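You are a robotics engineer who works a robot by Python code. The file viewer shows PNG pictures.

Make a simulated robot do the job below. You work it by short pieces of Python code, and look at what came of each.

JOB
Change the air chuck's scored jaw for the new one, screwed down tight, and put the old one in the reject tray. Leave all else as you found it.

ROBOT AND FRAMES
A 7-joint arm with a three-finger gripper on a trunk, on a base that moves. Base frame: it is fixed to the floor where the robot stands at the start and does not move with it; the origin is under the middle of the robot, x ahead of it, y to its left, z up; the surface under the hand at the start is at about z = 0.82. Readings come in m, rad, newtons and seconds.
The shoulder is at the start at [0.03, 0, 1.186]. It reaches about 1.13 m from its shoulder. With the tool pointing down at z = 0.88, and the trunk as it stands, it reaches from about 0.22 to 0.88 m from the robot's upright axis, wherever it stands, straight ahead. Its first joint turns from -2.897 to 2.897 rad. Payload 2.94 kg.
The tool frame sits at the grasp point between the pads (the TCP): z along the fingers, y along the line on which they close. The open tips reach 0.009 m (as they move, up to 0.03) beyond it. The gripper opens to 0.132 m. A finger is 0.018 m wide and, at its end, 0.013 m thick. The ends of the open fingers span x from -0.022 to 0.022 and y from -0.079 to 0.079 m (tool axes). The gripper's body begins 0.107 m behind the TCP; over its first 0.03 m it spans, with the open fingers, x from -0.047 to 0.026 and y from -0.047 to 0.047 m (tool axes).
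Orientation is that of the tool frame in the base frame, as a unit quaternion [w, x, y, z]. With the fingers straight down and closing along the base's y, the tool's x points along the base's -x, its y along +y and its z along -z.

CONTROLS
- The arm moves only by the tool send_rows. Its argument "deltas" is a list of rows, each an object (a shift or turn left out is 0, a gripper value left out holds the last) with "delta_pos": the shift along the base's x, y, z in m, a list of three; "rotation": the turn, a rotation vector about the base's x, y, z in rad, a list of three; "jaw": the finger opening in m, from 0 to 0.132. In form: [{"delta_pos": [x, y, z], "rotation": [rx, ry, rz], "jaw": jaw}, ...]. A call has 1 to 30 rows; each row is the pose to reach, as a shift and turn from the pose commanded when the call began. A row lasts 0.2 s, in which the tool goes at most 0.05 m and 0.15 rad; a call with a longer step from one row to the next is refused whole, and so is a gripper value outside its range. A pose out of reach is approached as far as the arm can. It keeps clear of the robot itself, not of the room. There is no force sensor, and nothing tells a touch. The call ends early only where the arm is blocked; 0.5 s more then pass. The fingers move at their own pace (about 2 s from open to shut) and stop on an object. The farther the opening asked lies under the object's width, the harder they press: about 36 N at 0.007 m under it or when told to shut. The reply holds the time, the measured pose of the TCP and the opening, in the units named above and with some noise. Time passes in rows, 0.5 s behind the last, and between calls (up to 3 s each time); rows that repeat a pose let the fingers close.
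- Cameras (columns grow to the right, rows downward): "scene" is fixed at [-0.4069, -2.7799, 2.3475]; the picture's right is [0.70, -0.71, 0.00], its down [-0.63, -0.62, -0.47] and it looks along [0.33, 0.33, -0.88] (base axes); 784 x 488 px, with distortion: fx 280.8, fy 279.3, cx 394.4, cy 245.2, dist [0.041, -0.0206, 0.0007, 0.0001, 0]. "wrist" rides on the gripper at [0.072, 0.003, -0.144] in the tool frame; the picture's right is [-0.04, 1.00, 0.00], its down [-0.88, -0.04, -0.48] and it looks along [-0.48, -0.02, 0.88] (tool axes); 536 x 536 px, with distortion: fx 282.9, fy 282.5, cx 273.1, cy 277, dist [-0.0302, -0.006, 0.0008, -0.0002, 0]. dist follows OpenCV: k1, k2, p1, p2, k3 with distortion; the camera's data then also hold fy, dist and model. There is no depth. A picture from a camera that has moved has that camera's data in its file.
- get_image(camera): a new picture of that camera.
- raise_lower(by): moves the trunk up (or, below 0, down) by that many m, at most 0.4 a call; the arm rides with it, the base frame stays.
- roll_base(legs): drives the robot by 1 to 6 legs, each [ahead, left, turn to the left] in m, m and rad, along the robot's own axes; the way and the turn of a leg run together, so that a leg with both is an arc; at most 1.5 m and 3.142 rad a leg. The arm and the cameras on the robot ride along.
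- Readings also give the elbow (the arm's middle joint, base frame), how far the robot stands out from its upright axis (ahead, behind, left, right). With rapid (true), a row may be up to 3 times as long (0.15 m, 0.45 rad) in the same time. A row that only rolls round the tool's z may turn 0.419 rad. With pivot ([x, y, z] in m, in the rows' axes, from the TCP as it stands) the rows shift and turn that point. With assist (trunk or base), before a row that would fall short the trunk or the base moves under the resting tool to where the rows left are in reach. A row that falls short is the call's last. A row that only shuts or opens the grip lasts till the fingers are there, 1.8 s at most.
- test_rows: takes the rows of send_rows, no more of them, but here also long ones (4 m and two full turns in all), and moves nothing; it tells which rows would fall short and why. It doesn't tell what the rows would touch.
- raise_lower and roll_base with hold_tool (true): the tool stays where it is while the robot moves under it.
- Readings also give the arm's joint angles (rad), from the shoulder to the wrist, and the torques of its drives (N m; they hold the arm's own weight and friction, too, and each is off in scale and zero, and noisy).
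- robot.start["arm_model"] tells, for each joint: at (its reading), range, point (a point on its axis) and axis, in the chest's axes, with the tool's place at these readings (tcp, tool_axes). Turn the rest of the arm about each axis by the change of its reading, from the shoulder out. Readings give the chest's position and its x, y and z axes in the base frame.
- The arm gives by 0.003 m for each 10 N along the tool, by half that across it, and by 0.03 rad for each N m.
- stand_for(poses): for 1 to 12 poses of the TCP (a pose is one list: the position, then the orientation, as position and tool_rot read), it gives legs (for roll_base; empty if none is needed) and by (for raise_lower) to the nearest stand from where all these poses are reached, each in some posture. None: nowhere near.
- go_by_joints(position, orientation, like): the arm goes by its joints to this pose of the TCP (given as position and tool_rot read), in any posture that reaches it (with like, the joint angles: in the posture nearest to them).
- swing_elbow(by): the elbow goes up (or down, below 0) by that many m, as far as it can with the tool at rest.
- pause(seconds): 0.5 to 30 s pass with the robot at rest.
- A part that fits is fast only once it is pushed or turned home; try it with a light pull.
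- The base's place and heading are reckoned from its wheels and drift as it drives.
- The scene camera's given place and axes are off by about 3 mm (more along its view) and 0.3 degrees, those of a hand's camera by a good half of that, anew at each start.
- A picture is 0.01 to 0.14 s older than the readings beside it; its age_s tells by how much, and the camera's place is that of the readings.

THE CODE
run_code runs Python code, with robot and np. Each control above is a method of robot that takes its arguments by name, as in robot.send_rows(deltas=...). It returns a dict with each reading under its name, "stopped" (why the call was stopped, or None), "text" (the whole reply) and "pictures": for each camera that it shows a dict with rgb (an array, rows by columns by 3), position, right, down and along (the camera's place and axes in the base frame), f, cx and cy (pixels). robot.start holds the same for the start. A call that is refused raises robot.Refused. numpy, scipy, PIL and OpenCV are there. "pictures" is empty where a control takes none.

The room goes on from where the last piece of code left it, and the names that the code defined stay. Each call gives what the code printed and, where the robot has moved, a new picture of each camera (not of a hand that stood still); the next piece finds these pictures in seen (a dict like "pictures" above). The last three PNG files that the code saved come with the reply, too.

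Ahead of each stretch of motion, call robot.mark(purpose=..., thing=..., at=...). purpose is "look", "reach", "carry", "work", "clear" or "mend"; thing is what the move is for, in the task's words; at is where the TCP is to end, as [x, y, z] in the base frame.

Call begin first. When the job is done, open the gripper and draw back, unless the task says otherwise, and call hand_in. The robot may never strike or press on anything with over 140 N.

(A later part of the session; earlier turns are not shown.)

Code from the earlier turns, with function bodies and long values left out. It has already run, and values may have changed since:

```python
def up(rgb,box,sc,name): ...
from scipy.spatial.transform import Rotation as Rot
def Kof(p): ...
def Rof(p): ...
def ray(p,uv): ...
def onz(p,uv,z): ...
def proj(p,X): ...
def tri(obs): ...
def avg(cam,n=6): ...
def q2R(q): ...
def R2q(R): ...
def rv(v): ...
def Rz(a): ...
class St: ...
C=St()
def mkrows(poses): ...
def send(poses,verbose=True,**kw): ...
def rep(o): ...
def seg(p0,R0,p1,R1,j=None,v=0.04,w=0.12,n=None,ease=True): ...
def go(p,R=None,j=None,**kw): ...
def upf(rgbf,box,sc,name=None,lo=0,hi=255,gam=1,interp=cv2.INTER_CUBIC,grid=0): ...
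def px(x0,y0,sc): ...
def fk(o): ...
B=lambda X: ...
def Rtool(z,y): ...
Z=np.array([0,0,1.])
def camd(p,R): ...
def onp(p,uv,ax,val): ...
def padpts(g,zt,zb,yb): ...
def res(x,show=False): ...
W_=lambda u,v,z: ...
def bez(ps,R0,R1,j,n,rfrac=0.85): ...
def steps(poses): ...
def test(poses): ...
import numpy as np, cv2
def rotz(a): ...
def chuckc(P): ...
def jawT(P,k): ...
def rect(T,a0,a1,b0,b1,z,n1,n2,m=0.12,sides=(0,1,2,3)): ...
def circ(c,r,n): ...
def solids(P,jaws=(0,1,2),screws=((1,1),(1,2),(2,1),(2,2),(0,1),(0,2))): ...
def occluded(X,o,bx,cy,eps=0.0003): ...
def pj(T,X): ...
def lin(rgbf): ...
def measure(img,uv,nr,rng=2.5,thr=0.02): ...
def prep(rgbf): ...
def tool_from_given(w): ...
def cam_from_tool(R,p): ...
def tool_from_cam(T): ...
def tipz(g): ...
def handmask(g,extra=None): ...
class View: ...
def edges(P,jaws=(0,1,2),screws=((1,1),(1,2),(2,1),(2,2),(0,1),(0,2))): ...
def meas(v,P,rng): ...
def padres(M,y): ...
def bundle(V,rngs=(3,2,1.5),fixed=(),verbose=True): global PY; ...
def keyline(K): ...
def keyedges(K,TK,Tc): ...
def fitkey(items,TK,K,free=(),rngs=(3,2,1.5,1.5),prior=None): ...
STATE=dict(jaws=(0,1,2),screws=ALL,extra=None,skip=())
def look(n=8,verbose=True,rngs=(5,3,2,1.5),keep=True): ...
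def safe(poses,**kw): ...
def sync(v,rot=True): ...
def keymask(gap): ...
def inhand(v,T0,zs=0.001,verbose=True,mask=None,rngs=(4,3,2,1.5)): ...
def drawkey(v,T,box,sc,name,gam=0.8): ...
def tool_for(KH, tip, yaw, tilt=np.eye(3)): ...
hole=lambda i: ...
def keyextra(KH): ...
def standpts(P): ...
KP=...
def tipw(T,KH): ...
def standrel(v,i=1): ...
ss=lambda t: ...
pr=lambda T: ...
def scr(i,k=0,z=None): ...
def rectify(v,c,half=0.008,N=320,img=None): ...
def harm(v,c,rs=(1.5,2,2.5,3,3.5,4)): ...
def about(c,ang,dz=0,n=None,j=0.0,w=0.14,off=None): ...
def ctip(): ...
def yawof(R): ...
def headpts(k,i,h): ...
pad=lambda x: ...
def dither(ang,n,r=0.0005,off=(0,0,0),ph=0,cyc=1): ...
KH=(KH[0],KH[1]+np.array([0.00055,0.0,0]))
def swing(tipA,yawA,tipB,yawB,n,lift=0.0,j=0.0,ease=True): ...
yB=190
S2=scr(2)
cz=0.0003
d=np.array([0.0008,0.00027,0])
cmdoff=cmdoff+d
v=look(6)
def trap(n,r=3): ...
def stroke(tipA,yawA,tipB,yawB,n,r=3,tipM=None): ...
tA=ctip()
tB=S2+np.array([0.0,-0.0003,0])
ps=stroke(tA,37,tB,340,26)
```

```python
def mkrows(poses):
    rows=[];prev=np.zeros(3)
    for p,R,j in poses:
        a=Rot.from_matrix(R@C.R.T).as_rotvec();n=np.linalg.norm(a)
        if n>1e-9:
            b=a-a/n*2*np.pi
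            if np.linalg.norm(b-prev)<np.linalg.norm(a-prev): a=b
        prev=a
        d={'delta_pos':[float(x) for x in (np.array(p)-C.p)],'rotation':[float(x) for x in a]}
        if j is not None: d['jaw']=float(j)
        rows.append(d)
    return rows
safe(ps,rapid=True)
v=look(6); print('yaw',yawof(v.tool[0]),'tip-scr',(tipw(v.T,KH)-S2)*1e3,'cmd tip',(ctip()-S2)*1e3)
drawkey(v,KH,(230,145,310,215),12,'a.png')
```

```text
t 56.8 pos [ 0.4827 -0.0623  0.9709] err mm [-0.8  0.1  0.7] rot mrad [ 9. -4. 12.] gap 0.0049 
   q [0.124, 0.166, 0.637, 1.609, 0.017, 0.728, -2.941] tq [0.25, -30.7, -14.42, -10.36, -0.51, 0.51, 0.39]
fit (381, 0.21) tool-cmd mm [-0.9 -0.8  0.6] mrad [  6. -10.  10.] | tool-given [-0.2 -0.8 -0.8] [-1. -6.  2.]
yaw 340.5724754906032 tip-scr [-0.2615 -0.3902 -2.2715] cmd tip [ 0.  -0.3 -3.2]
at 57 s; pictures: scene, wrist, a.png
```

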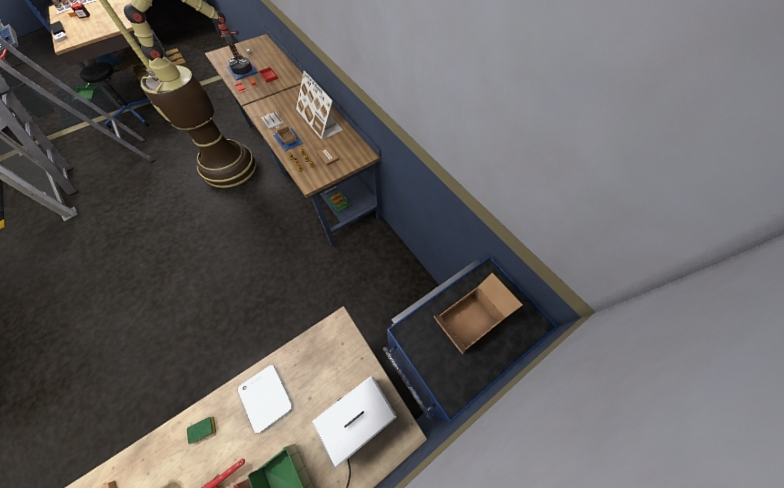

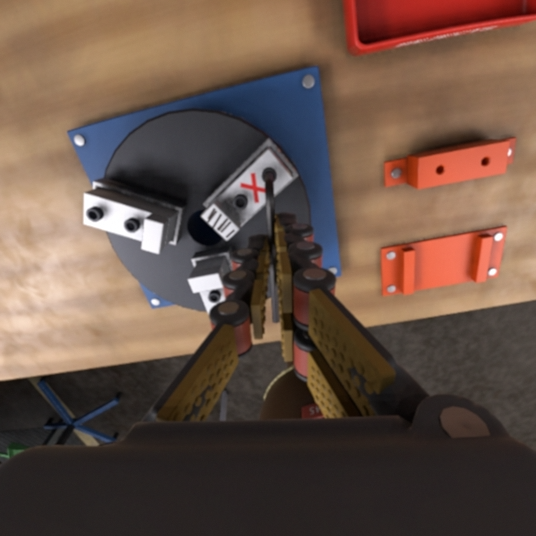

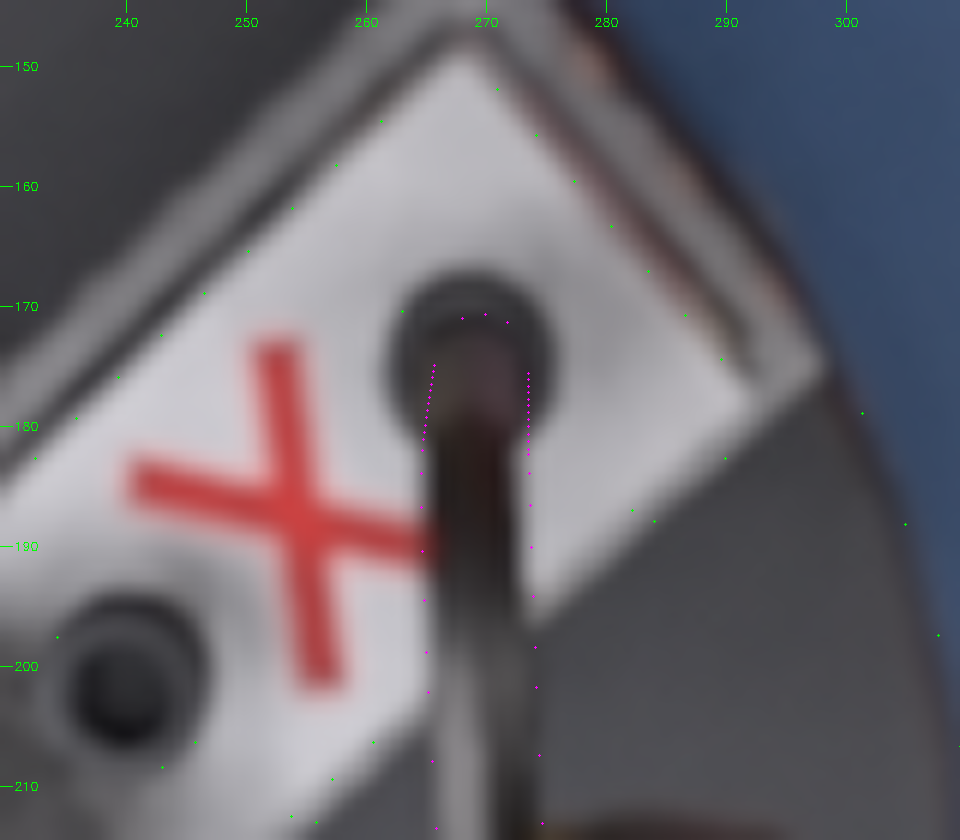

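```python
def back(S,rise,off,yawA,yawB,n=15,hover=0.002,clear=0.004):
    t0=ctip(); zt_=S[2]+rise+clear
    t1=np.array([t0[0],t0[1],zt_]); tB=S+off+Z*(rise+hover)
    ps=[(C.p+Z*(zt_-t0[2])*0.45,C.R,0.0),(C.p+Z*(zt_-t0[2])*0.95,C.R,0.0)]
    return ps+stroke(t1,yawA,tB,yawB,n,r=2,tipM=(0,0,0.001))
rise=0.0011
ps=back(S2,rise,cmdoff,340,37);print(steps(ps))
safe(ps,rapid=True)
v=look(6); print('yaw',yawof(v.tool[0]),'tip-scr',(tipw(v.T,KH)-S2)*1e3,'cmd tip',(ctip()-S2)*1e3)
drawkey(v,KH,(230,145,310,215),12,'a.png')
```

```text
(np.float64(0.01623091488863803), np.float64(0.4067959718109873))
t 60.6 pos [ 0.4928 -0.1012  0.9767] err mm [ 2.7 -1.4  0.2] rot mrad [ 2. 11.  6.] gap 0.0049 
   q [0.183, 0.204, 0.609, 1.569, -0.003, 0.77, 2.307] tq [-0.08, -35.58, -16.75, -13.03, 0.15, 0.1, 0.15]
fit (321, 0.179) tool-cmd mm [ 2.3 -1.7  0.4] mrad [4. 9. 7.] | tool-given [-0.5 -0.6  0.3] [ 3. -1.  2.]
yaw 37.39380093379665 tip-scr [ 2.4937 -1.3072  3.3446] cmd tip [ 0.8  -0.03  3.1 ]
at 61 s; pictures: scene, wrist, a.png
```

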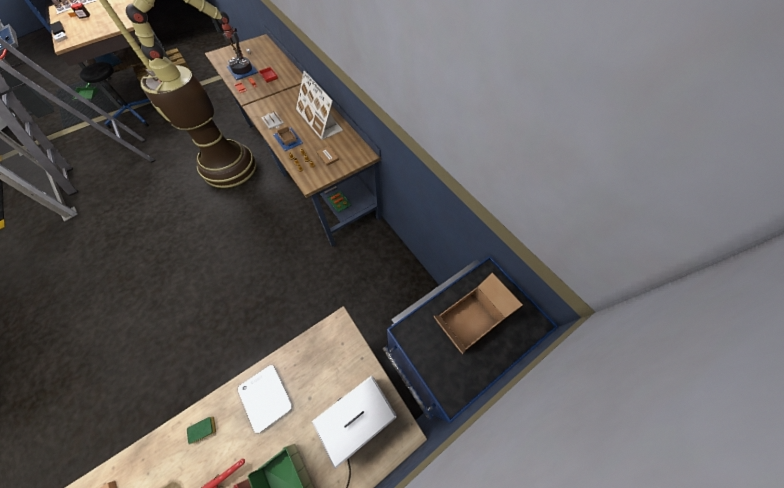

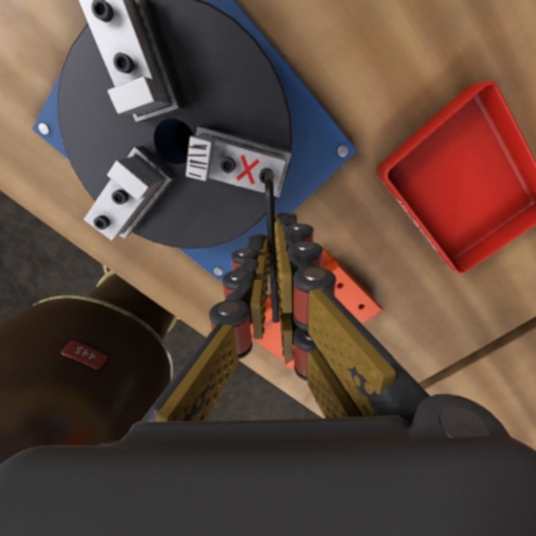

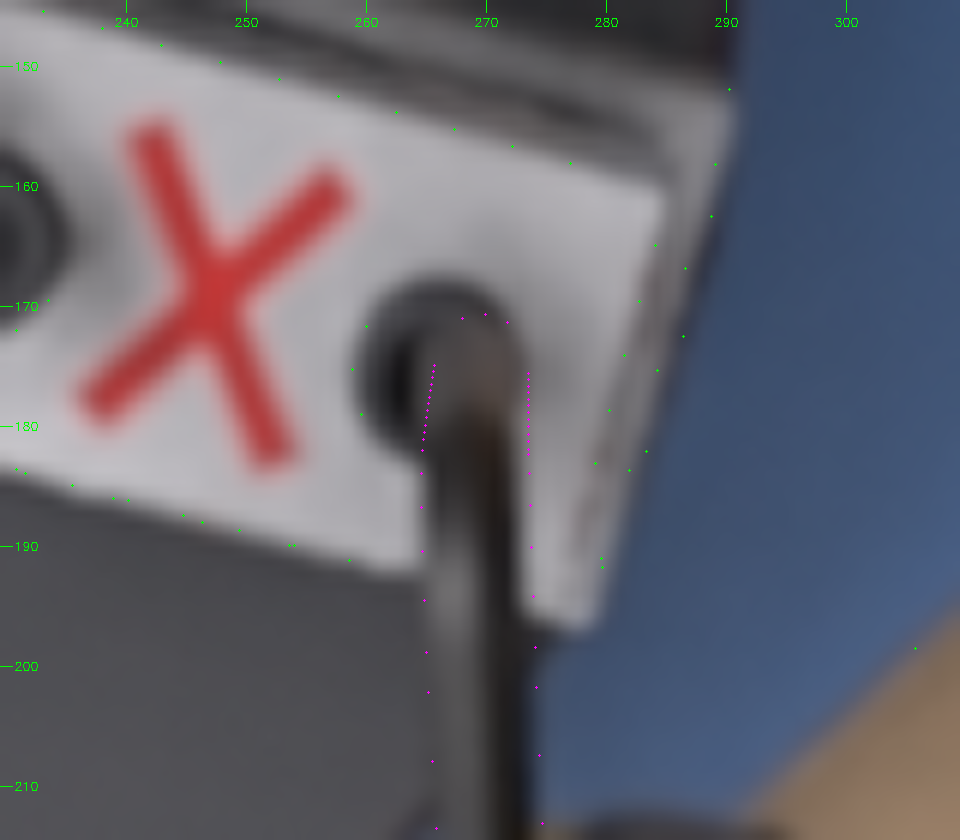

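```python
print(C.last['text'])
e=tipw(v.T,KH)-S2; d=np.r_[np.array([0.0001,0.0001])-e[:2],-0.001]
safe([(C.p+d*0.6,C.R,0.0),(C.p+d,C.R,0.0)])
v=look(6); print('yaw',yawof(v.tool[0]),'tip-scr',(tipw(v.T,KH)-S2)*1e3,'cmd tip',(ctip()-S2)*1e3)
drawkey(v,KH,(230,145,310,215),12,'a.png')
```

```text
time_s: 60.6
position: [0.4928, -0.1012, 0.9767]
tool_rot: [-0.002, 0.947, 0.32, -0.007]
finger_gap: 0.0049
joint angles: [0.183, 0.204, 0.609, 1.569, -0.003, 0.77, 2.307]
joint torques: [-0.08, -35.58, -16.75, -13.03, 0.15, 0.1, 0.15]
elbow: [0.1801, -0.0427, 1.5181]
joints allow a turn about the tool's z of: [0.698, -5.236]
trunk travel left (down, up): [-0.24, 0.3]
robot x, y, heading: [-0.0791, 0.0009, -0.004]
stands out: [0.66, 0.27, 0.27, 0.27]
chest position: [-0.0748, 0.0015, 1.1755]
chest axes: [[1.0, -0.0018, -0.0046], [0.0018, 1.0, -0.0001], [0.0046, 0.0001, 1.0]]
t 61.2 pos [ 0.4895 -0.0991  0.9747] err mm [ 1.8 -0.7 -0.8] rot mrad [-1.  7.  2.] gap 0.0049 
   q [0.178, 0.194, 0.614, 1.583, -0.009, 0.759, 2.32] tq [-0.9, -35.06, -16.59, -13.16, 0.2, 0.02, 0.17]
fit (317, 0.197) tool-cmd mm [ 0.5 -1.   0.5] mrad [-0.  7.  2.] | tool-given [-0.9 -0.   0.8] [2. 1. 2.]
yaw 37.113464522757525 tip-scr [-1.4239  0.4194  2.3822] cmd tip [-1.5937  1.3772  2.1   ]
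at 61 s; pictures: scene, wrist, a.png
```

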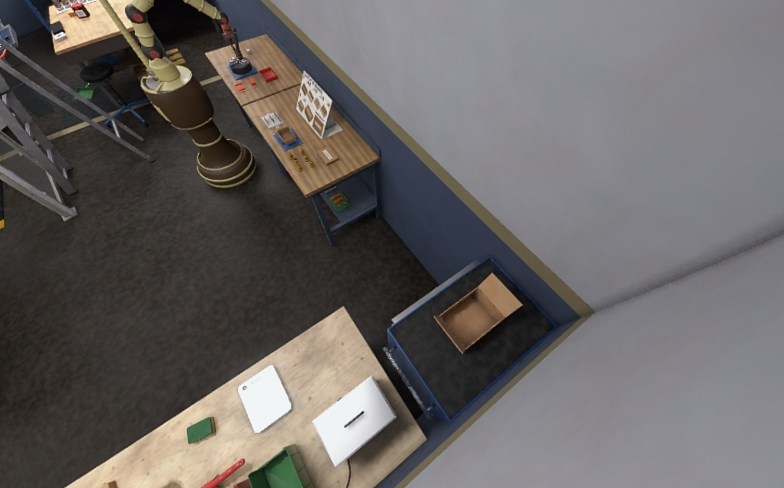

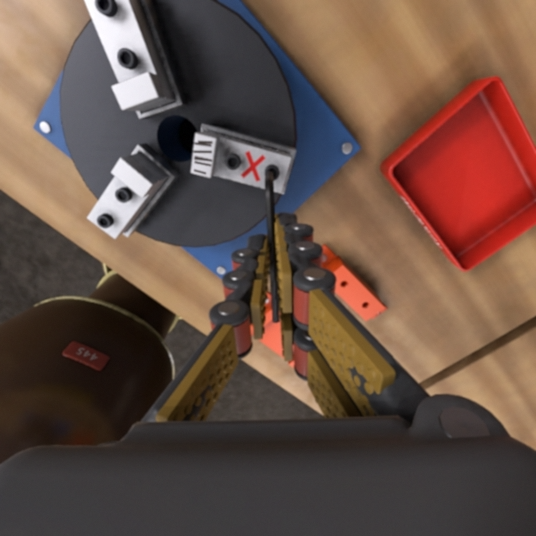

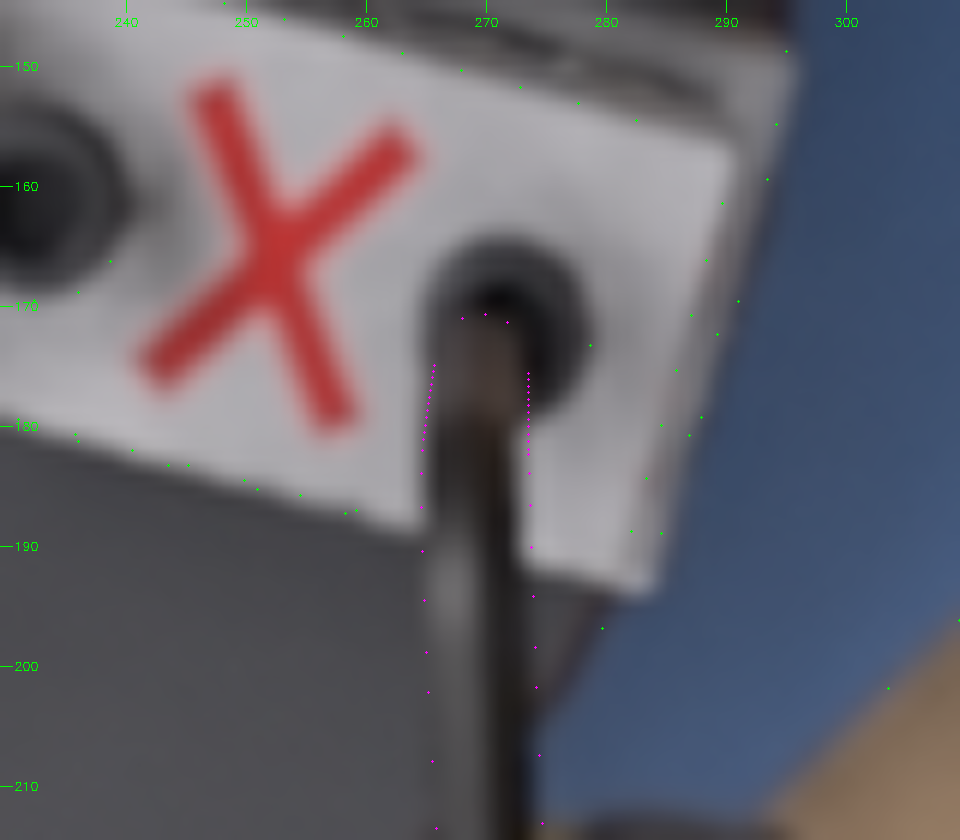

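```python
def enter(S,rise,off,yaw,press=0.0015,n=3):
    t0=ctip(); tH=S+off+Z*(rise+0.001); tE=S+off+Z*(rise-0.0032-press)
    return [(*tool_for(KH,t,np.deg2rad(yaw)),0.0) for t in [tH]+[tH+(tE-tH)*u for u in np.linspace(0,1,n+1)[1:]]]
ps=enter(S2,rise,np.array([0.0005,0.0001,0]),37)
safe([ps[0]]+ps)
v=look(6); print('yaw',yawof(v.tool[0]),'tip-scr',(tipw(v.T,KH)-S2)*1e3,'cmd tip',(ctip()-S2)*1e3)
drawkey(v,KH,(230,145,310,215),12,'a.png')
```

```text
t 62.5 pos [ 0.4905 -0.1006  0.9718] err mm [ 0.7 -0.9  2. ] rot mrad [2. 4. 3.] gap 0.0049 
   q [0.182, 0.204, 0.616, 1.576, -0.002, 0.752, 2.311] tq [0.57, -33.22, -15.33, -12.23, -0.11, -0.63, 0.24]
fit (315, 0.188) tool-cmd mm [ 0.4 -1.   1.9] mrad [3. 5. 4.] | tool-given [-0.6 -0.6  1.5] [3. 0. 3.]
yaw 37.23164591934843 tip-scr [ 0.4926 -0.5814 -1.8331] cmd tip [ 0.5  0.1 -3.6]
at 63 s; pictures: scene, wrist, a.png
```

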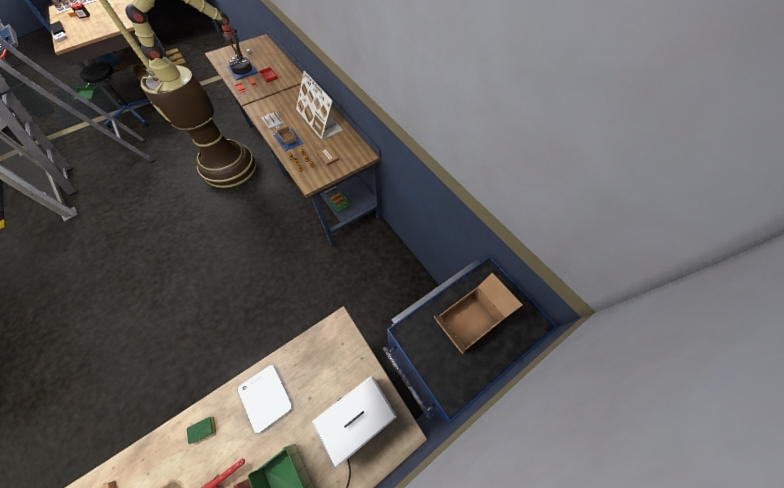

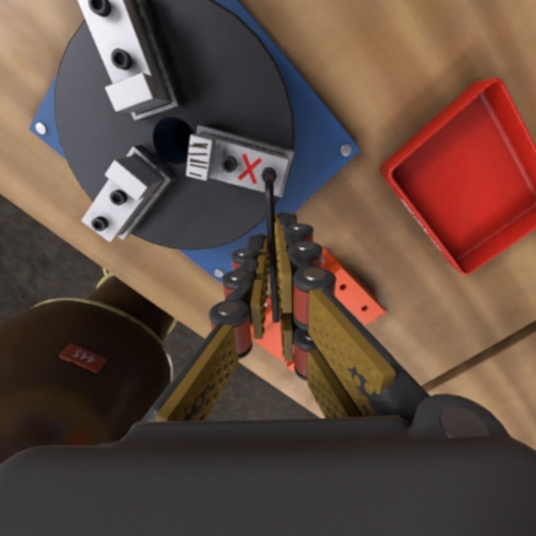

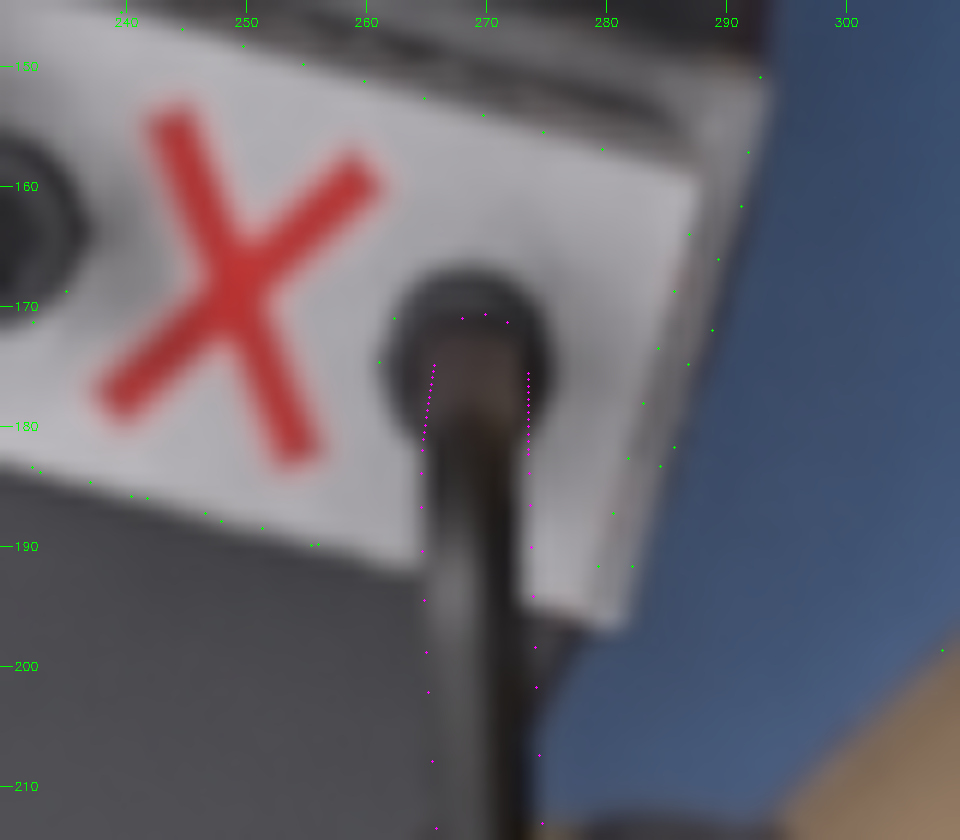

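```python
def set_tip(dx=0,dy=0):
    global KH
    # the tip moves sideways by a roll about the long arm, lengthwise by a shift
    KH=(rv([-dy/KP['Ls'],0,0])@KH[0],KH[1]+np.array([dx,0,0]))
def tool_for(KH,tip,yaw,tilt=None):
    R=Rz(yaw)@np.diag([1.,-1,-1])
    if tilt is not None: R=tilt@R
    return np.array(tip)-R@(KH[1]+KH[0][:,2]*KP['Ls']),R
set_tip(dy=-0.00055)
print(KH[1]+KH[0][:,2]*KP['Ls'])
def meas_in(S,tag=''):
    v=look(5,verbose=False,keep=False); e=tipw(v.T,KH)-S; et=v.tool[0].T@e; o=C.last
    print(tag,'t',o['time_s'],'yaw %.1f'%yawof(v.tool[0]),'tip',(e*1e3).round(2),'(tool xy',(et[:2]*1e3).round(2),') cmd',((ctip()-S)*1e3).round(1),'rot',(v.er*1e3).round(0),'tq',o['joint torques'],'gap',o['finger_gap'])
    return v,e
def sstroke(tipA,yawA,tipB,yawB,n,r0=2,r1=4,arc=0.0):
    w=np.ones(n)
    for i in range(r0): w[i]=(i+1)/(r0+1)
    for i in range(r1): w[-1-i]=ss((i+1)/(r1+1))
    us=np.cumsum(w)/w.sum()
    return [(*tool_for(KH,np.array(tipA)*(1-u)+np.array(tipB)*u+Z*arc*np.sin(np.pi*u),np.deg2rad(yawA+(yawB-yawA)*u)),0.0) for u in us]
def do_stroke(S,rise_end,yA,yB,offB,press=0.0012,n=30):
    tB=S+offB+Z*(rise_end-0.0032-press)
    safe(sstroke(ctip(),yA,tB,yB,n,2,2),rapid=True,verbose=False)
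def do_back(S,rise,off,yA,yB,press=0.0015,n=18):
    t0=ctip(); z1=S[2]+rise+0.003; t1=np.r_[t0[:2],z1]
    ps=[(C.p+Z*(z1-t0[2])*0.5,C.R,0.0),(C.p+Z*(z1-t0[2]),C.R,0.0)]+sstroke(t1,yA,S+off+Z*(rise+0.002),yB,n,1,6,0.0015)+enter(S,rise,off,yB,press)
    safe(ps,rapid=True,verbose=False)
offA=np.array([0.0008,0.0,0]); offB=np.array([0.0,-0.0003,0])
rise+=0.00083
do_stroke(S2,rise,37,340,offB); v,e=meas_in(S2,'end')
do_back(S2,rise,offA,340,37); v,e=meas_in(S2,'in ')
drawkey(v,KH,(230,145,310,215),12,'a.png')
```

```text
[ 0.0403 -0.0007  0.0497]
end t 68.9 yaw 340.4 tip [-0.34 -0.26 -1.54] (tool xy [-0.23  0.37] ) cmd [ 0.  -0.3 -2.5] rot [ 8. -0.  7.] tq [0.42, -34.3, -15.86, -13.62, -0.46, -1.31, 0.3] gap 0.0049
in  t 73.9 yaw 37.1 tip [ 0.16 -0.37 -1.08] (tool xy [-0.1   0.39] ) cmd [ 0.8  0.  -2.8] rot [ 5. -1.  1.] tq [0.24, -32.56, -15.27, -11.91, -0.12, -0.39, 0.28] gap 0.0049
at 74 s; pictures: scene, wrist, a.png
```

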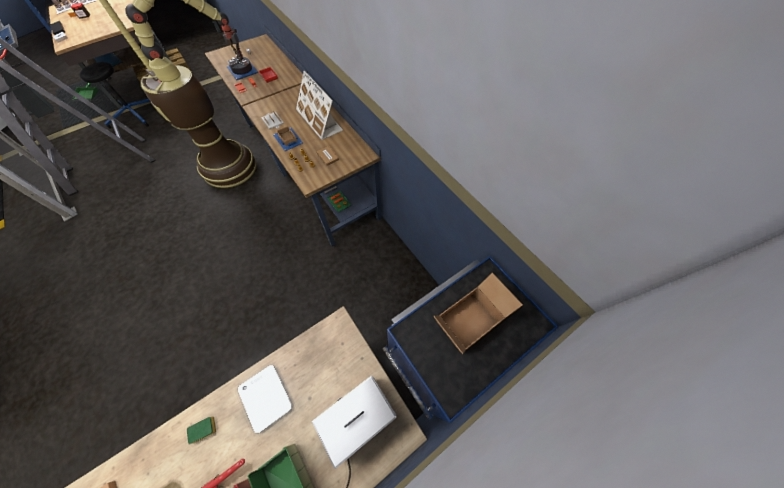

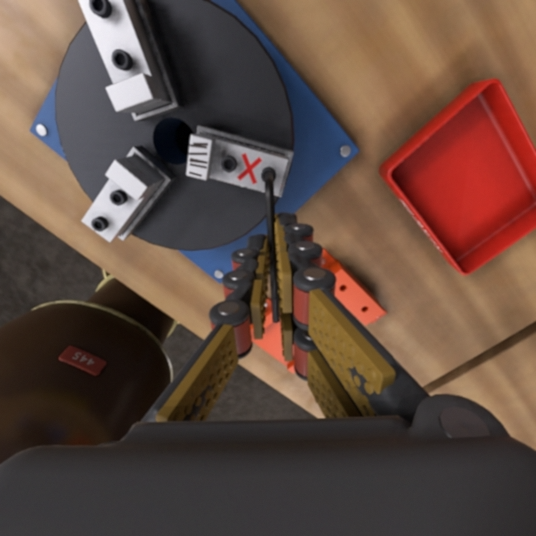

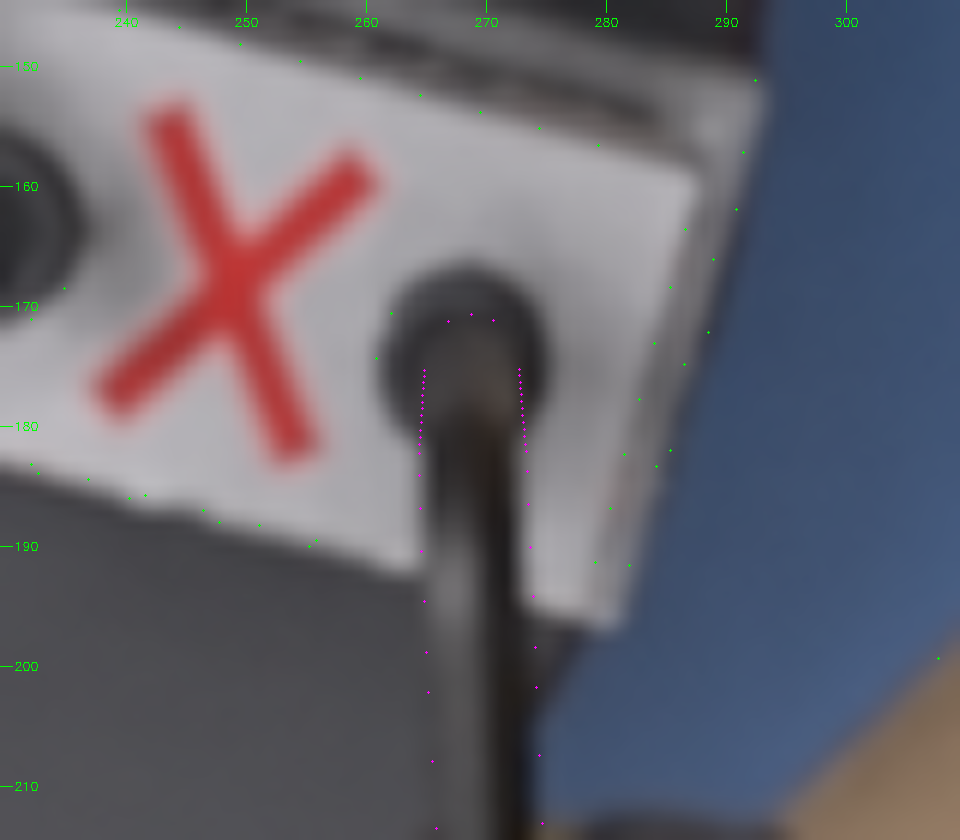

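```python
set_tip(dy=-0.0003)
zend=[-0.00297,-0.00227,-0.00154]; zin=[-0.00244,-0.00183,-0.00108]
def unscrew(S,maxn):
    global rise,v
    for k in range(maxn):
        do_stroke(S,rise+0.0008,37,340,offB); v,e=meas_in(S,'end')
        zend.append(e[2]); dz=zend[-1]-zend[-2] if len(zend)>1 else 0.0008
        if dz<0.0004 or dz>0.0013: print('rise',dz); rise+=max(0,min(dz,0.0008)); return 'rise'
        rise+=dz
        do_back(S,rise,offA,340,37); v,e=meas_in(S,'in ')
        zin.append(e[2])
        if e[2]>zend[-1]+0.0013: return 'not in'
        set_tip(dy=-0.5*(v.tool[0].T@e)[1])
    return 'go on'
print(unscrew(S2,3),rise)
drawkey(v,KH,(230,145,310,215),12,'a.png')
```

```text
end t 80.2 yaw 340.3 tip [-0.3 -0.  -0.6] (tool xy [-0.28  0.11] ) cmd [ 0.  -0.3 -1.7] rot [ 9. -1.  6.] tq [0.15, -32.98, -16.0, -12.39, -0.62, -0.42, 0.3] gap 0.0049
in  t 85.3 yaw 37.2 tip [ 0.41 -0.63 -0.27] (tool xy [-0.06  0.75] ) cmd [ 0.8 -0.  -1.8] rot [2. 4. 4.] tq [-2.52, -33.45, -15.78, -13.26, 0.33, -1.15, 0.28] gap 0.0049
end t 91.9 yaw 340.5 tip [-0.15  0.95 -0.  ] (tool xy [-0.46 -0.84] ) cmd [ 0.  -0.3 -0.7] rot [6. 5. 9.] tq [0.76, -35.28, -16.62, -13.96, -0.37, -1.06, 0.25] gap 0.0049
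in  t 96.9 yaw 37.2 tip [ 0.78 -1.31  3.76] (tool xy [-0.16  1.51] ) cmd [ 0.8  0.  -1.2] rot [ 2. -2.  3.] tq [-2.45, -29.11, -13.63, -11.12, 0.22, -0.91, 0.22] gap 0.0049
not in 0.0034653670811410067
at 97 s; pictures: scene, wrist, a.png
```

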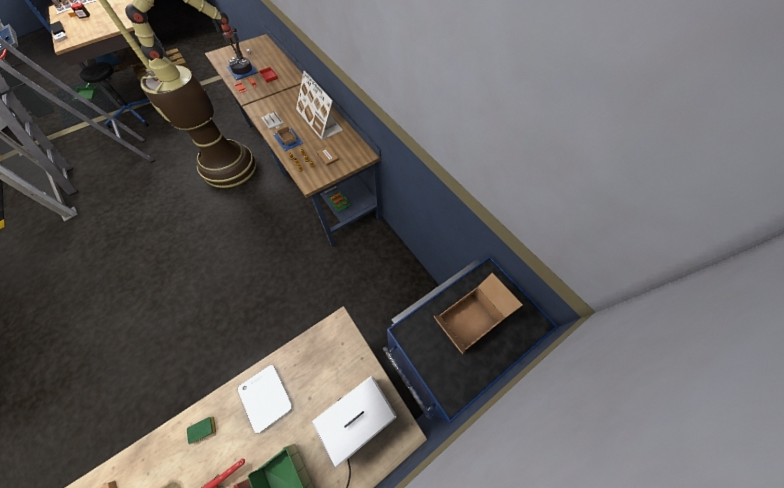

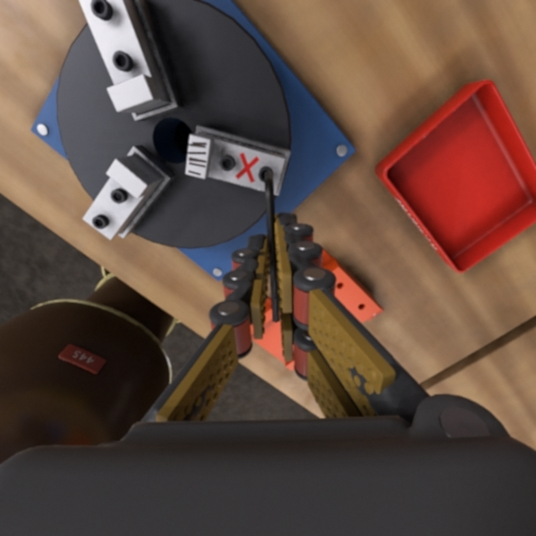

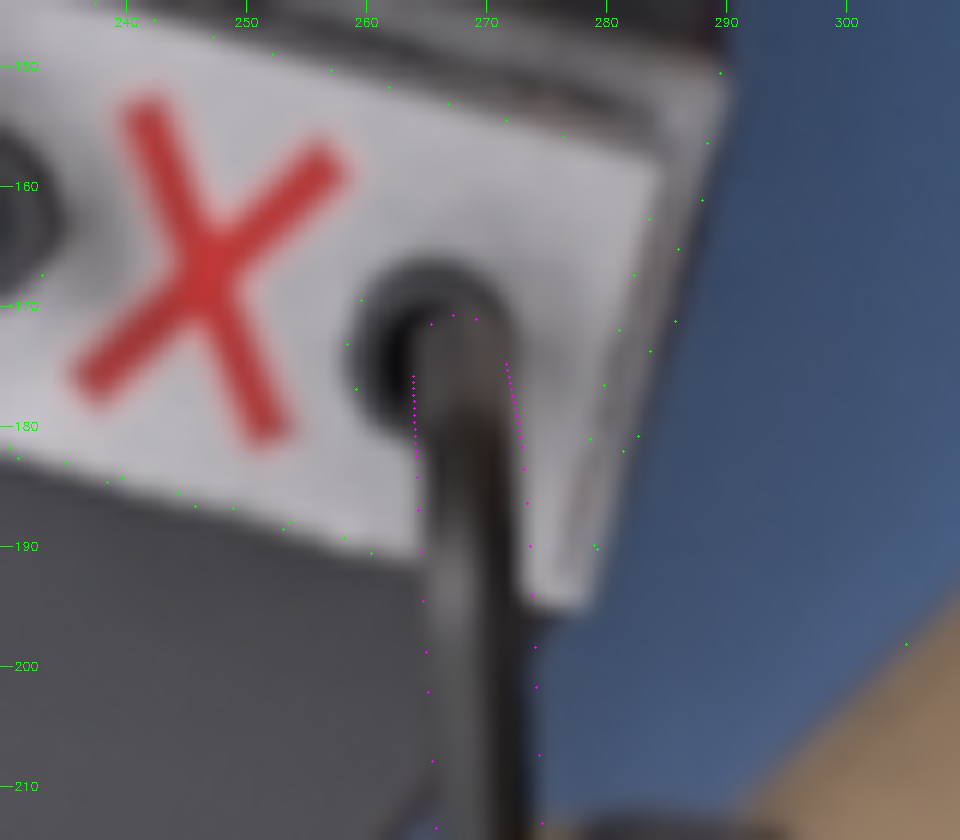

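```python
robot.mark(purpose='mend',thing="scored jaw's outer screw",at=list(C.p))
safe([(C.p+Z*0.003,C.R,0.0),(C.p+Z*0.0056,C.R,0.0),(C.p+Z*0.0056,C.R,0.0)],verbose=False)
v,e=meas_in(S2,'free')
drawkey(v,KH,(230,145,310,215),12,'a.png')
```

```text
free t 97.5 yaw 37.2 tip [ 1.27 -1.33  4.15] (tool xy [0.18 1.82] ) cmd [0.8 0.  4.4] rot [-3.  6.  3.] tq [-0.94, -36.41, -16.38, -12.16, 0.0, 0.1, 0.24] gap 0.0049
at 98 s; pictures: scene, wrist, a.png
```

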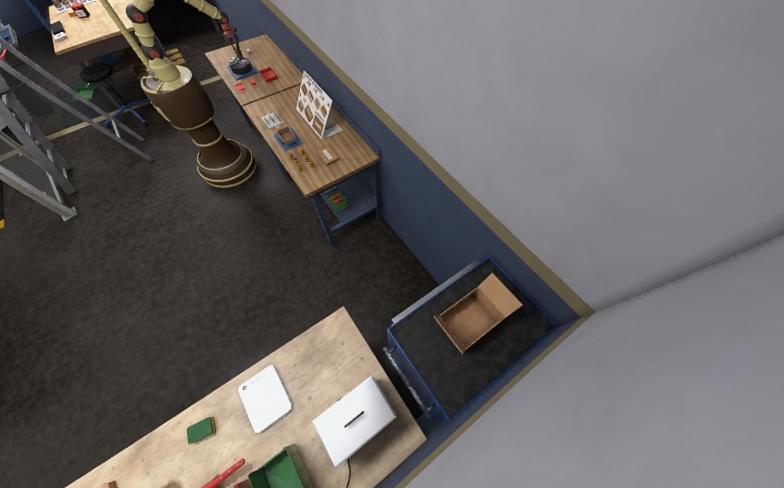

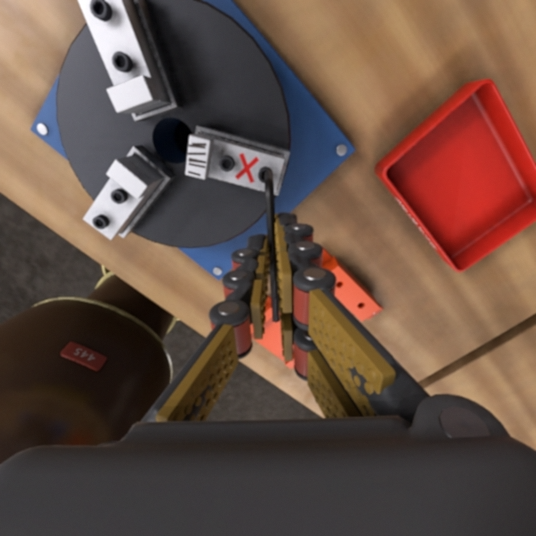

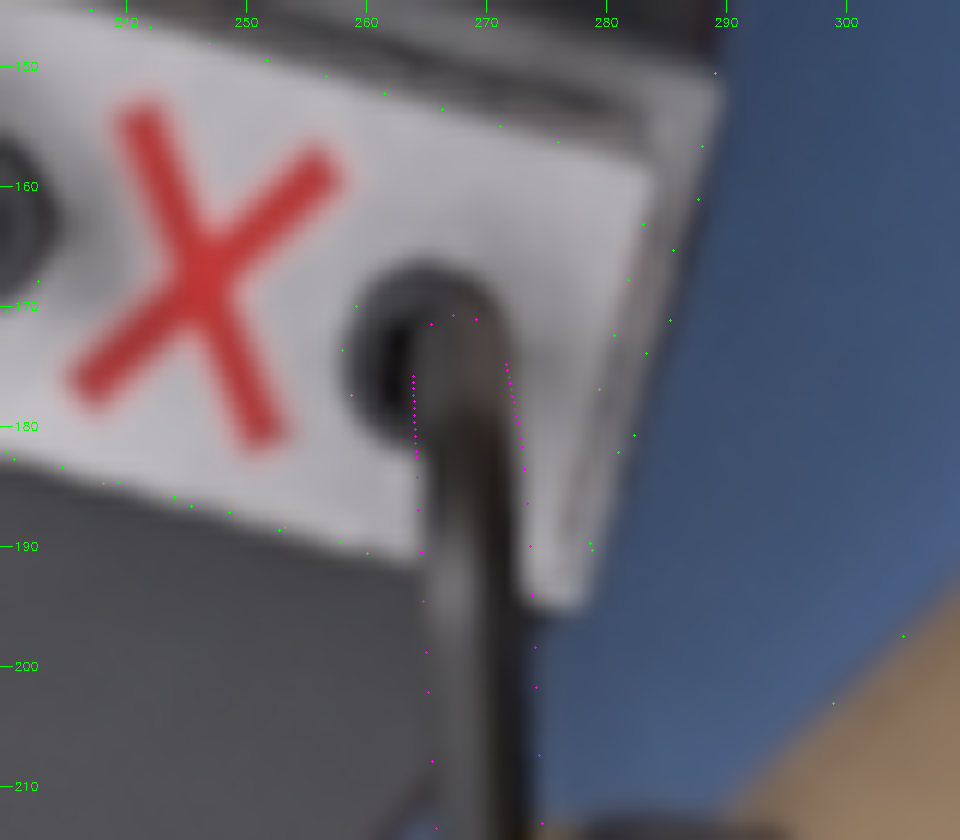

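```python
def correct_enter(S,e,rise,yaw,tgt,press=0.0015):
    off=ctip()-S; off[2]=0; off[:2]+=np.array(tgt)-e[:2]
    ps=enter(S,rise,off,yaw,press)
    safe(ps,verbose=False); return off
rise=0.0035
robot.mark(purpose='work',thing="scored jaw's outer screw",at=list(C.p-Z*0.005))
offA=correct_enter(S2,e,rise,37,[0.00025,0.0])
v,e=meas_in(S2,'in ')
drawkey(v,KH,(230,145,310,215),12,'a.png')
```

```text
in  t 98.6 yaw 37.1 tip [-0.73  0.04  0.06] (tool xy [-0.56 -0.47] ) cmd [-0.2  1.3 -1.2] rot [-2.  1.  3.] tq [-0.65, -33.73, -14.96, -10.68, 0.16, 0.09, 0.11] gap 0.0049
at 99 s; pictures: scene, wrist, a.png
```

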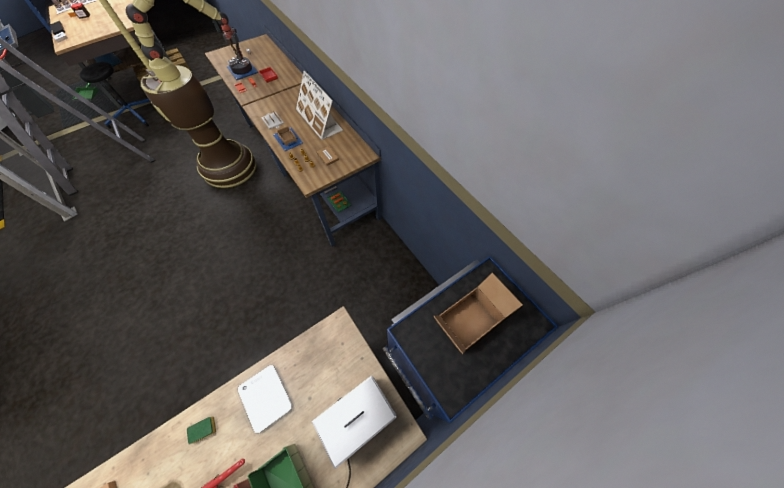

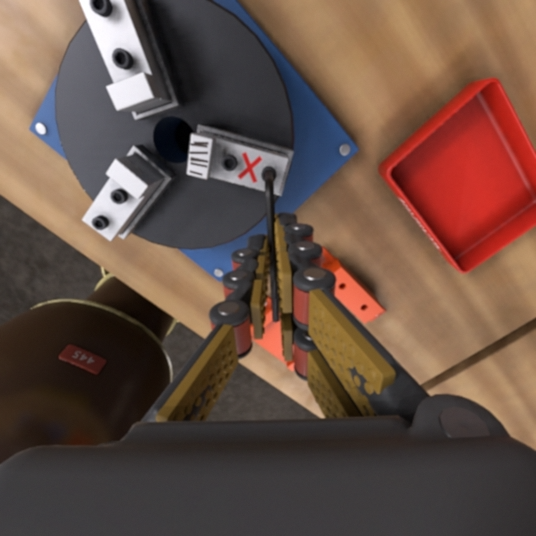

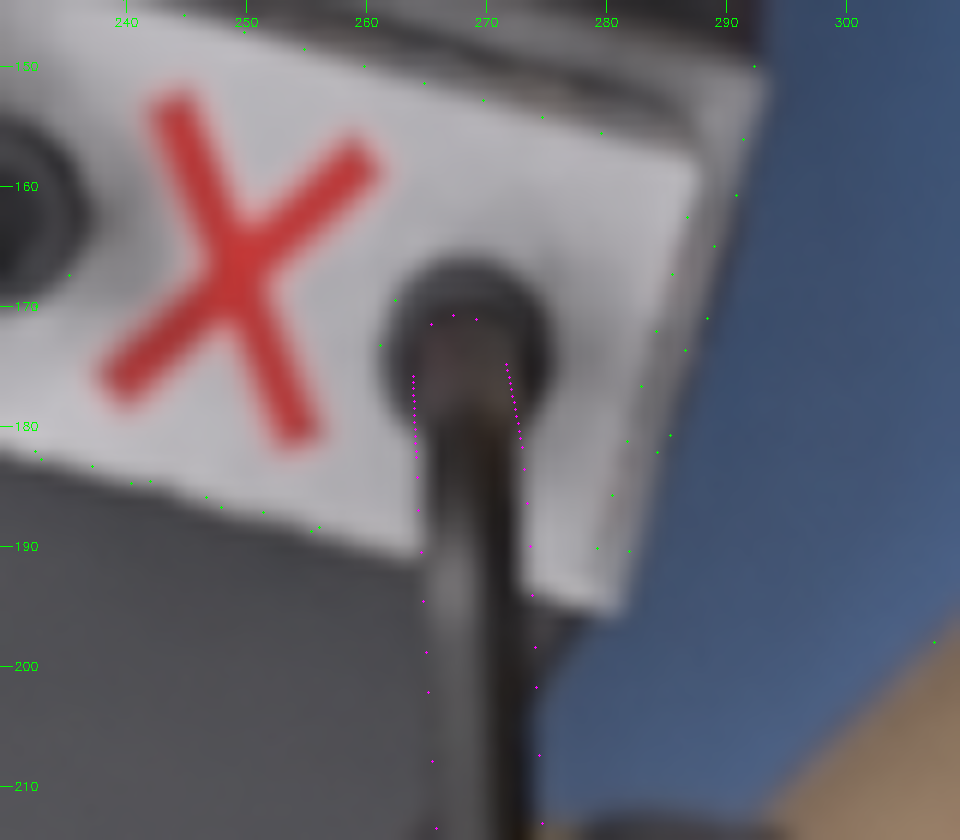

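```python
set_tip(dy=0.0003)
zin[-1]=e[2]
offB=np.array([0.0,-0.0003,0])
do_stroke(S2,rise+0.0004,37,340,offB); v,e=meas_in(S2,'end'); zend.append(e[2])
print(np.array(zend)*1e3,np.array(zin)*1e3)
drawkey(v,KH,(230,145,310,215),12,'a.png')
```

```text
end t 105.0 yaw 340.4 tip [-0.57 -0.1  -0.04] (tool xy [-0.51  0.28] ) cmd [ 0.  -0.3 -0.5] rot [3. 1. 7.] tq [0.98, -32.81, -15.21, -12.2, -0.45, -0.33, 0.28] gap 0.0049
[-2.97   -2.27   -1.54   -0.5984 -0.0046 -0.0438] [-2.44   -1.83   -1.08   -0.2748  0.0649]
at 105 s; pictures: scene, wrist, a.png
```

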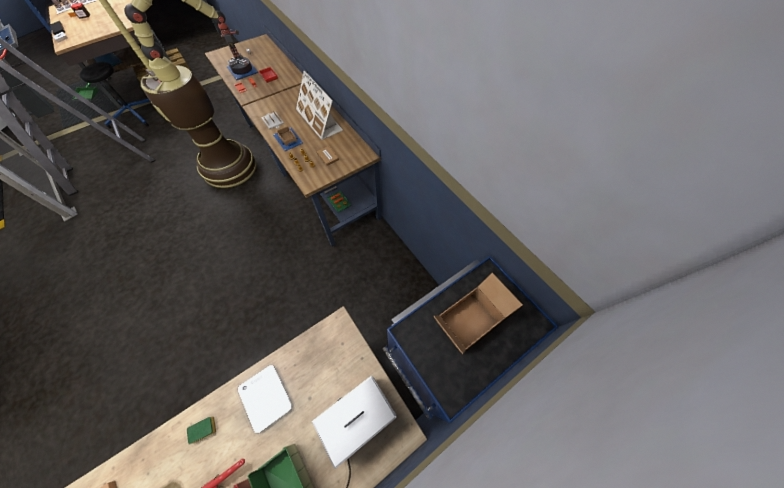

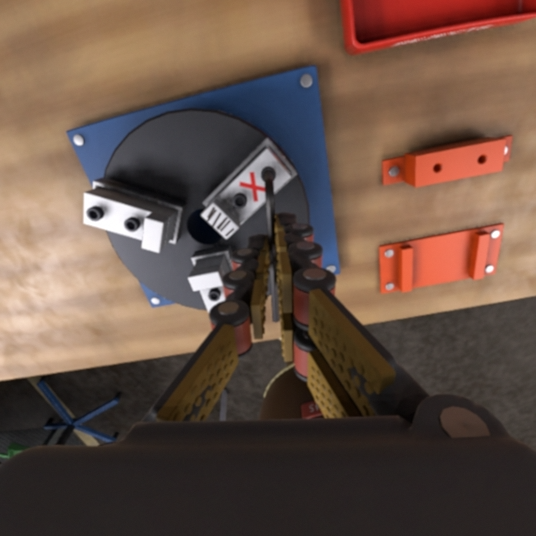

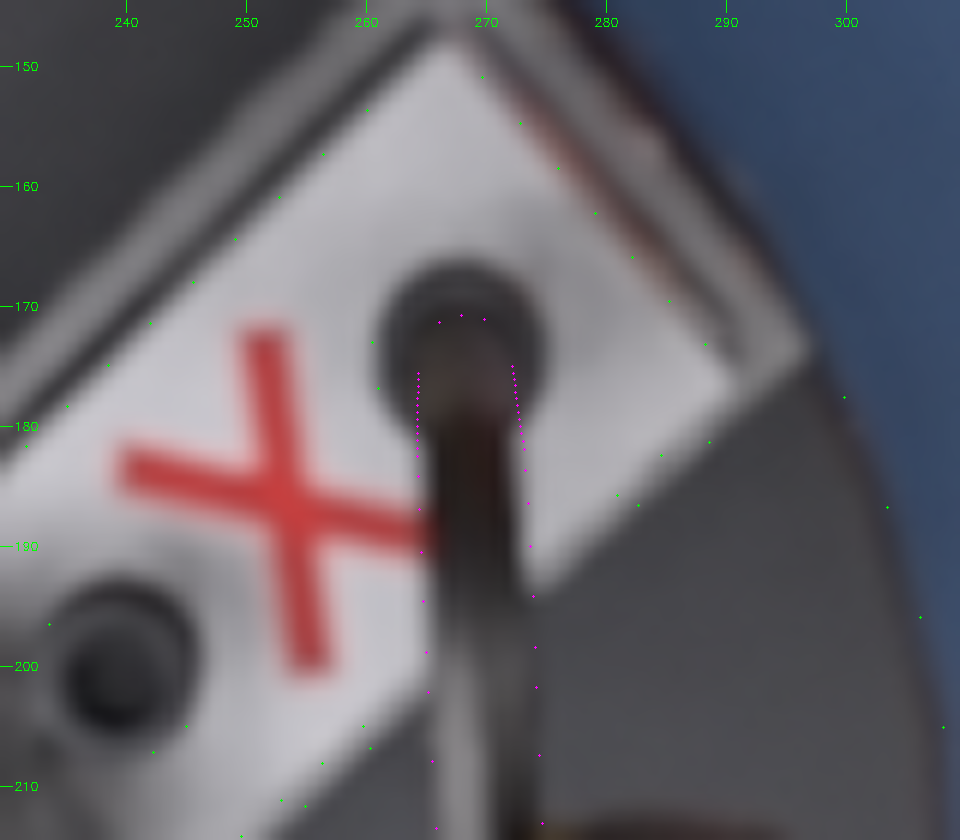

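```python
S1=scr(1)
STATE['screws']=((1,1),(1,2),(2,1),(2,2),(0,1))
t0=ctip(); z1=S2[2]+0.0032+0.004; t1=np.r_[t0[:2],z1]
tB=S1+np.array([0.0005,0.001,0.002])
robot.mark(purpose='carry',thing='hex key',at=list(tool_for(KH,tB,np.deg2rad(6))[0]))
ps=[(C.p+Z*(z1-t0[2])*0.5,C.R,0.0),(C.p+Z*(z1-t0[2]),C.R,0.0)]+sstroke(t1,340,tB,6,21,1,7,0.004)
print(steps(ps),[round(float((p+R@(KH[1]+KH[0][:,2]*KP['Ls']))[2]),4) for p,R,_ in ps])
safe(ps+[ps[-1]],rapid=True)
v,e=meas_in(S1,'hover')
drawkey(v,KH,(230,145,330,215),12,'a.png')
```

```text
(np.float64(0.014692741036281466), np.float64(0.34290586480359225)) [0.9269, 0.9307, 0.9309, 0.9313, 0.9317, 0.932, 0.9323, 0.9324, 0.9324, 0.9323, 0.9321, 0.9317, 0.9312, 0.9306, 0.9298, 0.929, 0.9281, 0.9273, 0.9266, 0.926, 0.9257, 0.9255, 0.9255]
t 109.9 pos [ 0.4746 -0.0544  0.976 ] err mm [1.6 1.3 0.9] rot mrad [ 3. 10.  1.] gap 0.0049 
   q [0.105, 0.155, 0.602, 1.651, 0.003, 0.738, 2.925] tq [-0.82, -34.37, -16.16, -12.31, -0.02, -0.13, 0.14]
hover t 109.9 yaw 6.2 tip [1.34 1.22 1.72] (tool xy [ 1.45 -1.08] ) cmd [0.5 1.  2. ] rot [4. 8. 3.] tq [-0.82, -34.37, -16.16, -12.31, -0.02, -0.13, 0.14] gap 0.0049
at 110 s; pictures: scene, wrist, a.png
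```

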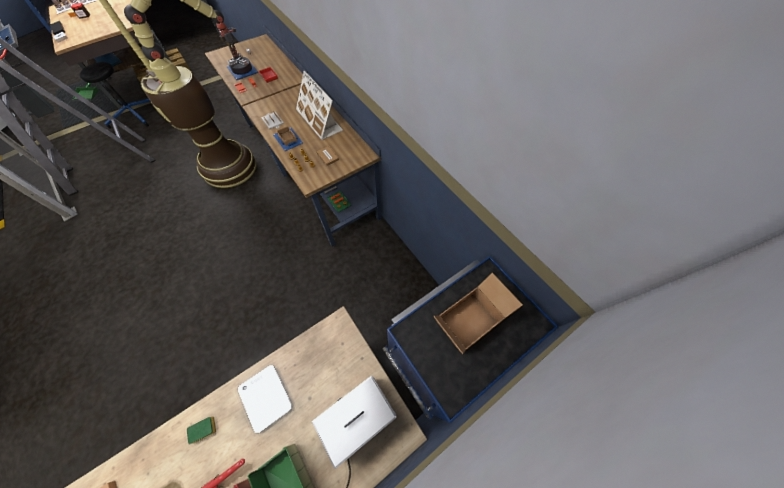

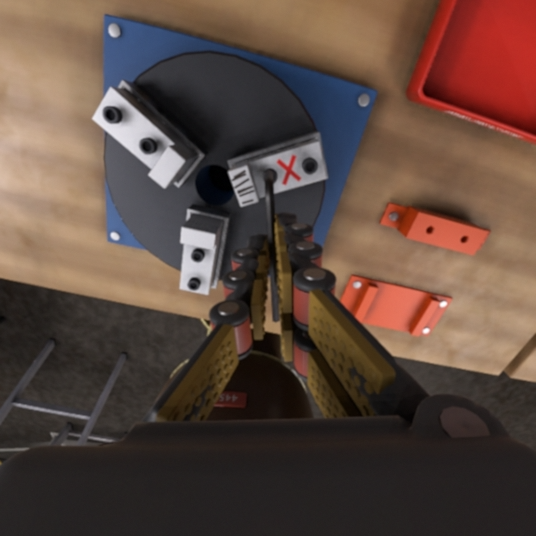

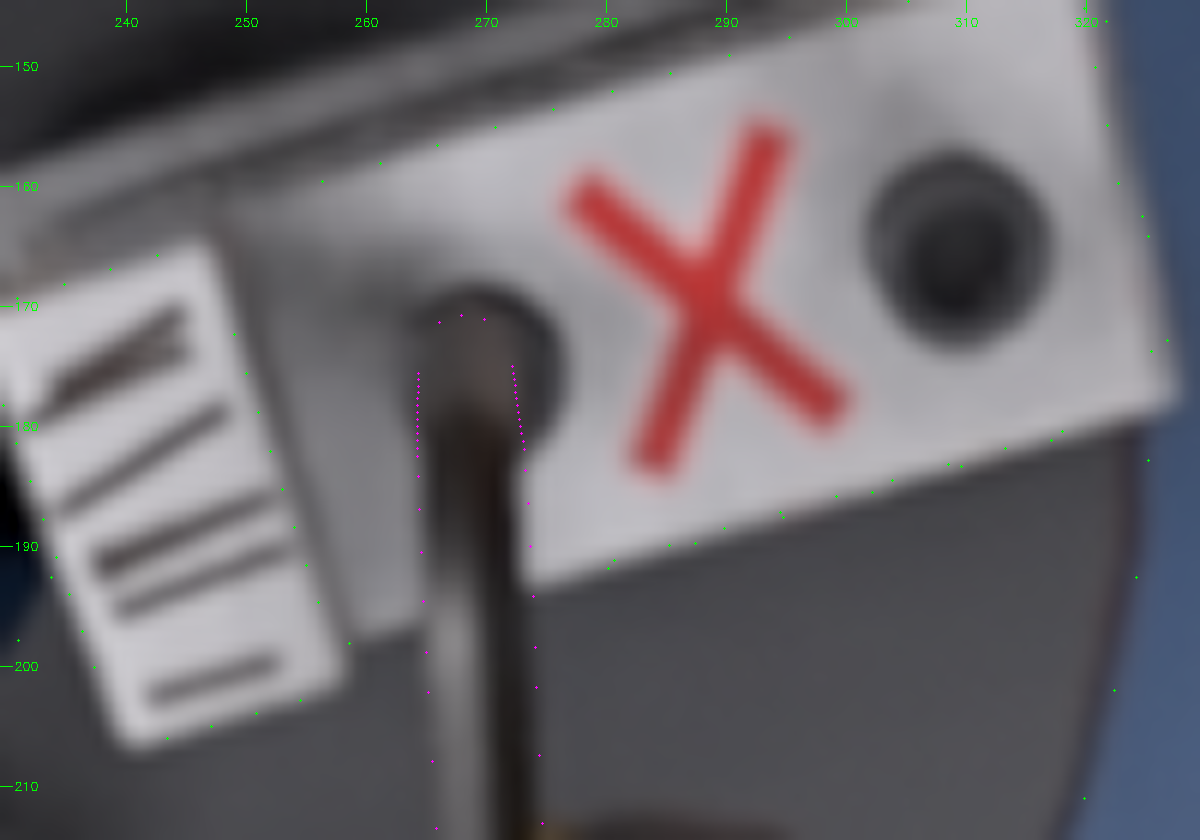

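```python
robot.mark(purpose='work',thing="scored jaw's inner screw",at=list(C.p-Z*0.006))
offA6=correct_enter(S1,e,0.0,6,[0.0007,0.0],press=0.001)
v,e=meas_in(S1,'in ')
drawkey(v,KH,(230,145,330,215),12,'a.png')
```

```text
in  t 110.9 yaw 6.4 tip [-0.39 -0.14 -0.95] (tool xy [-0.4  0.1] ) cmd [-0.1 -0.2 -4.2] rot [6. 4. 6.] tq [0.01, -30.59, -14.88, -12.04, -0.06, -0.68, 0.28] gap 0.0049
at 111 s; pictures: scene, wrist, a.png
```

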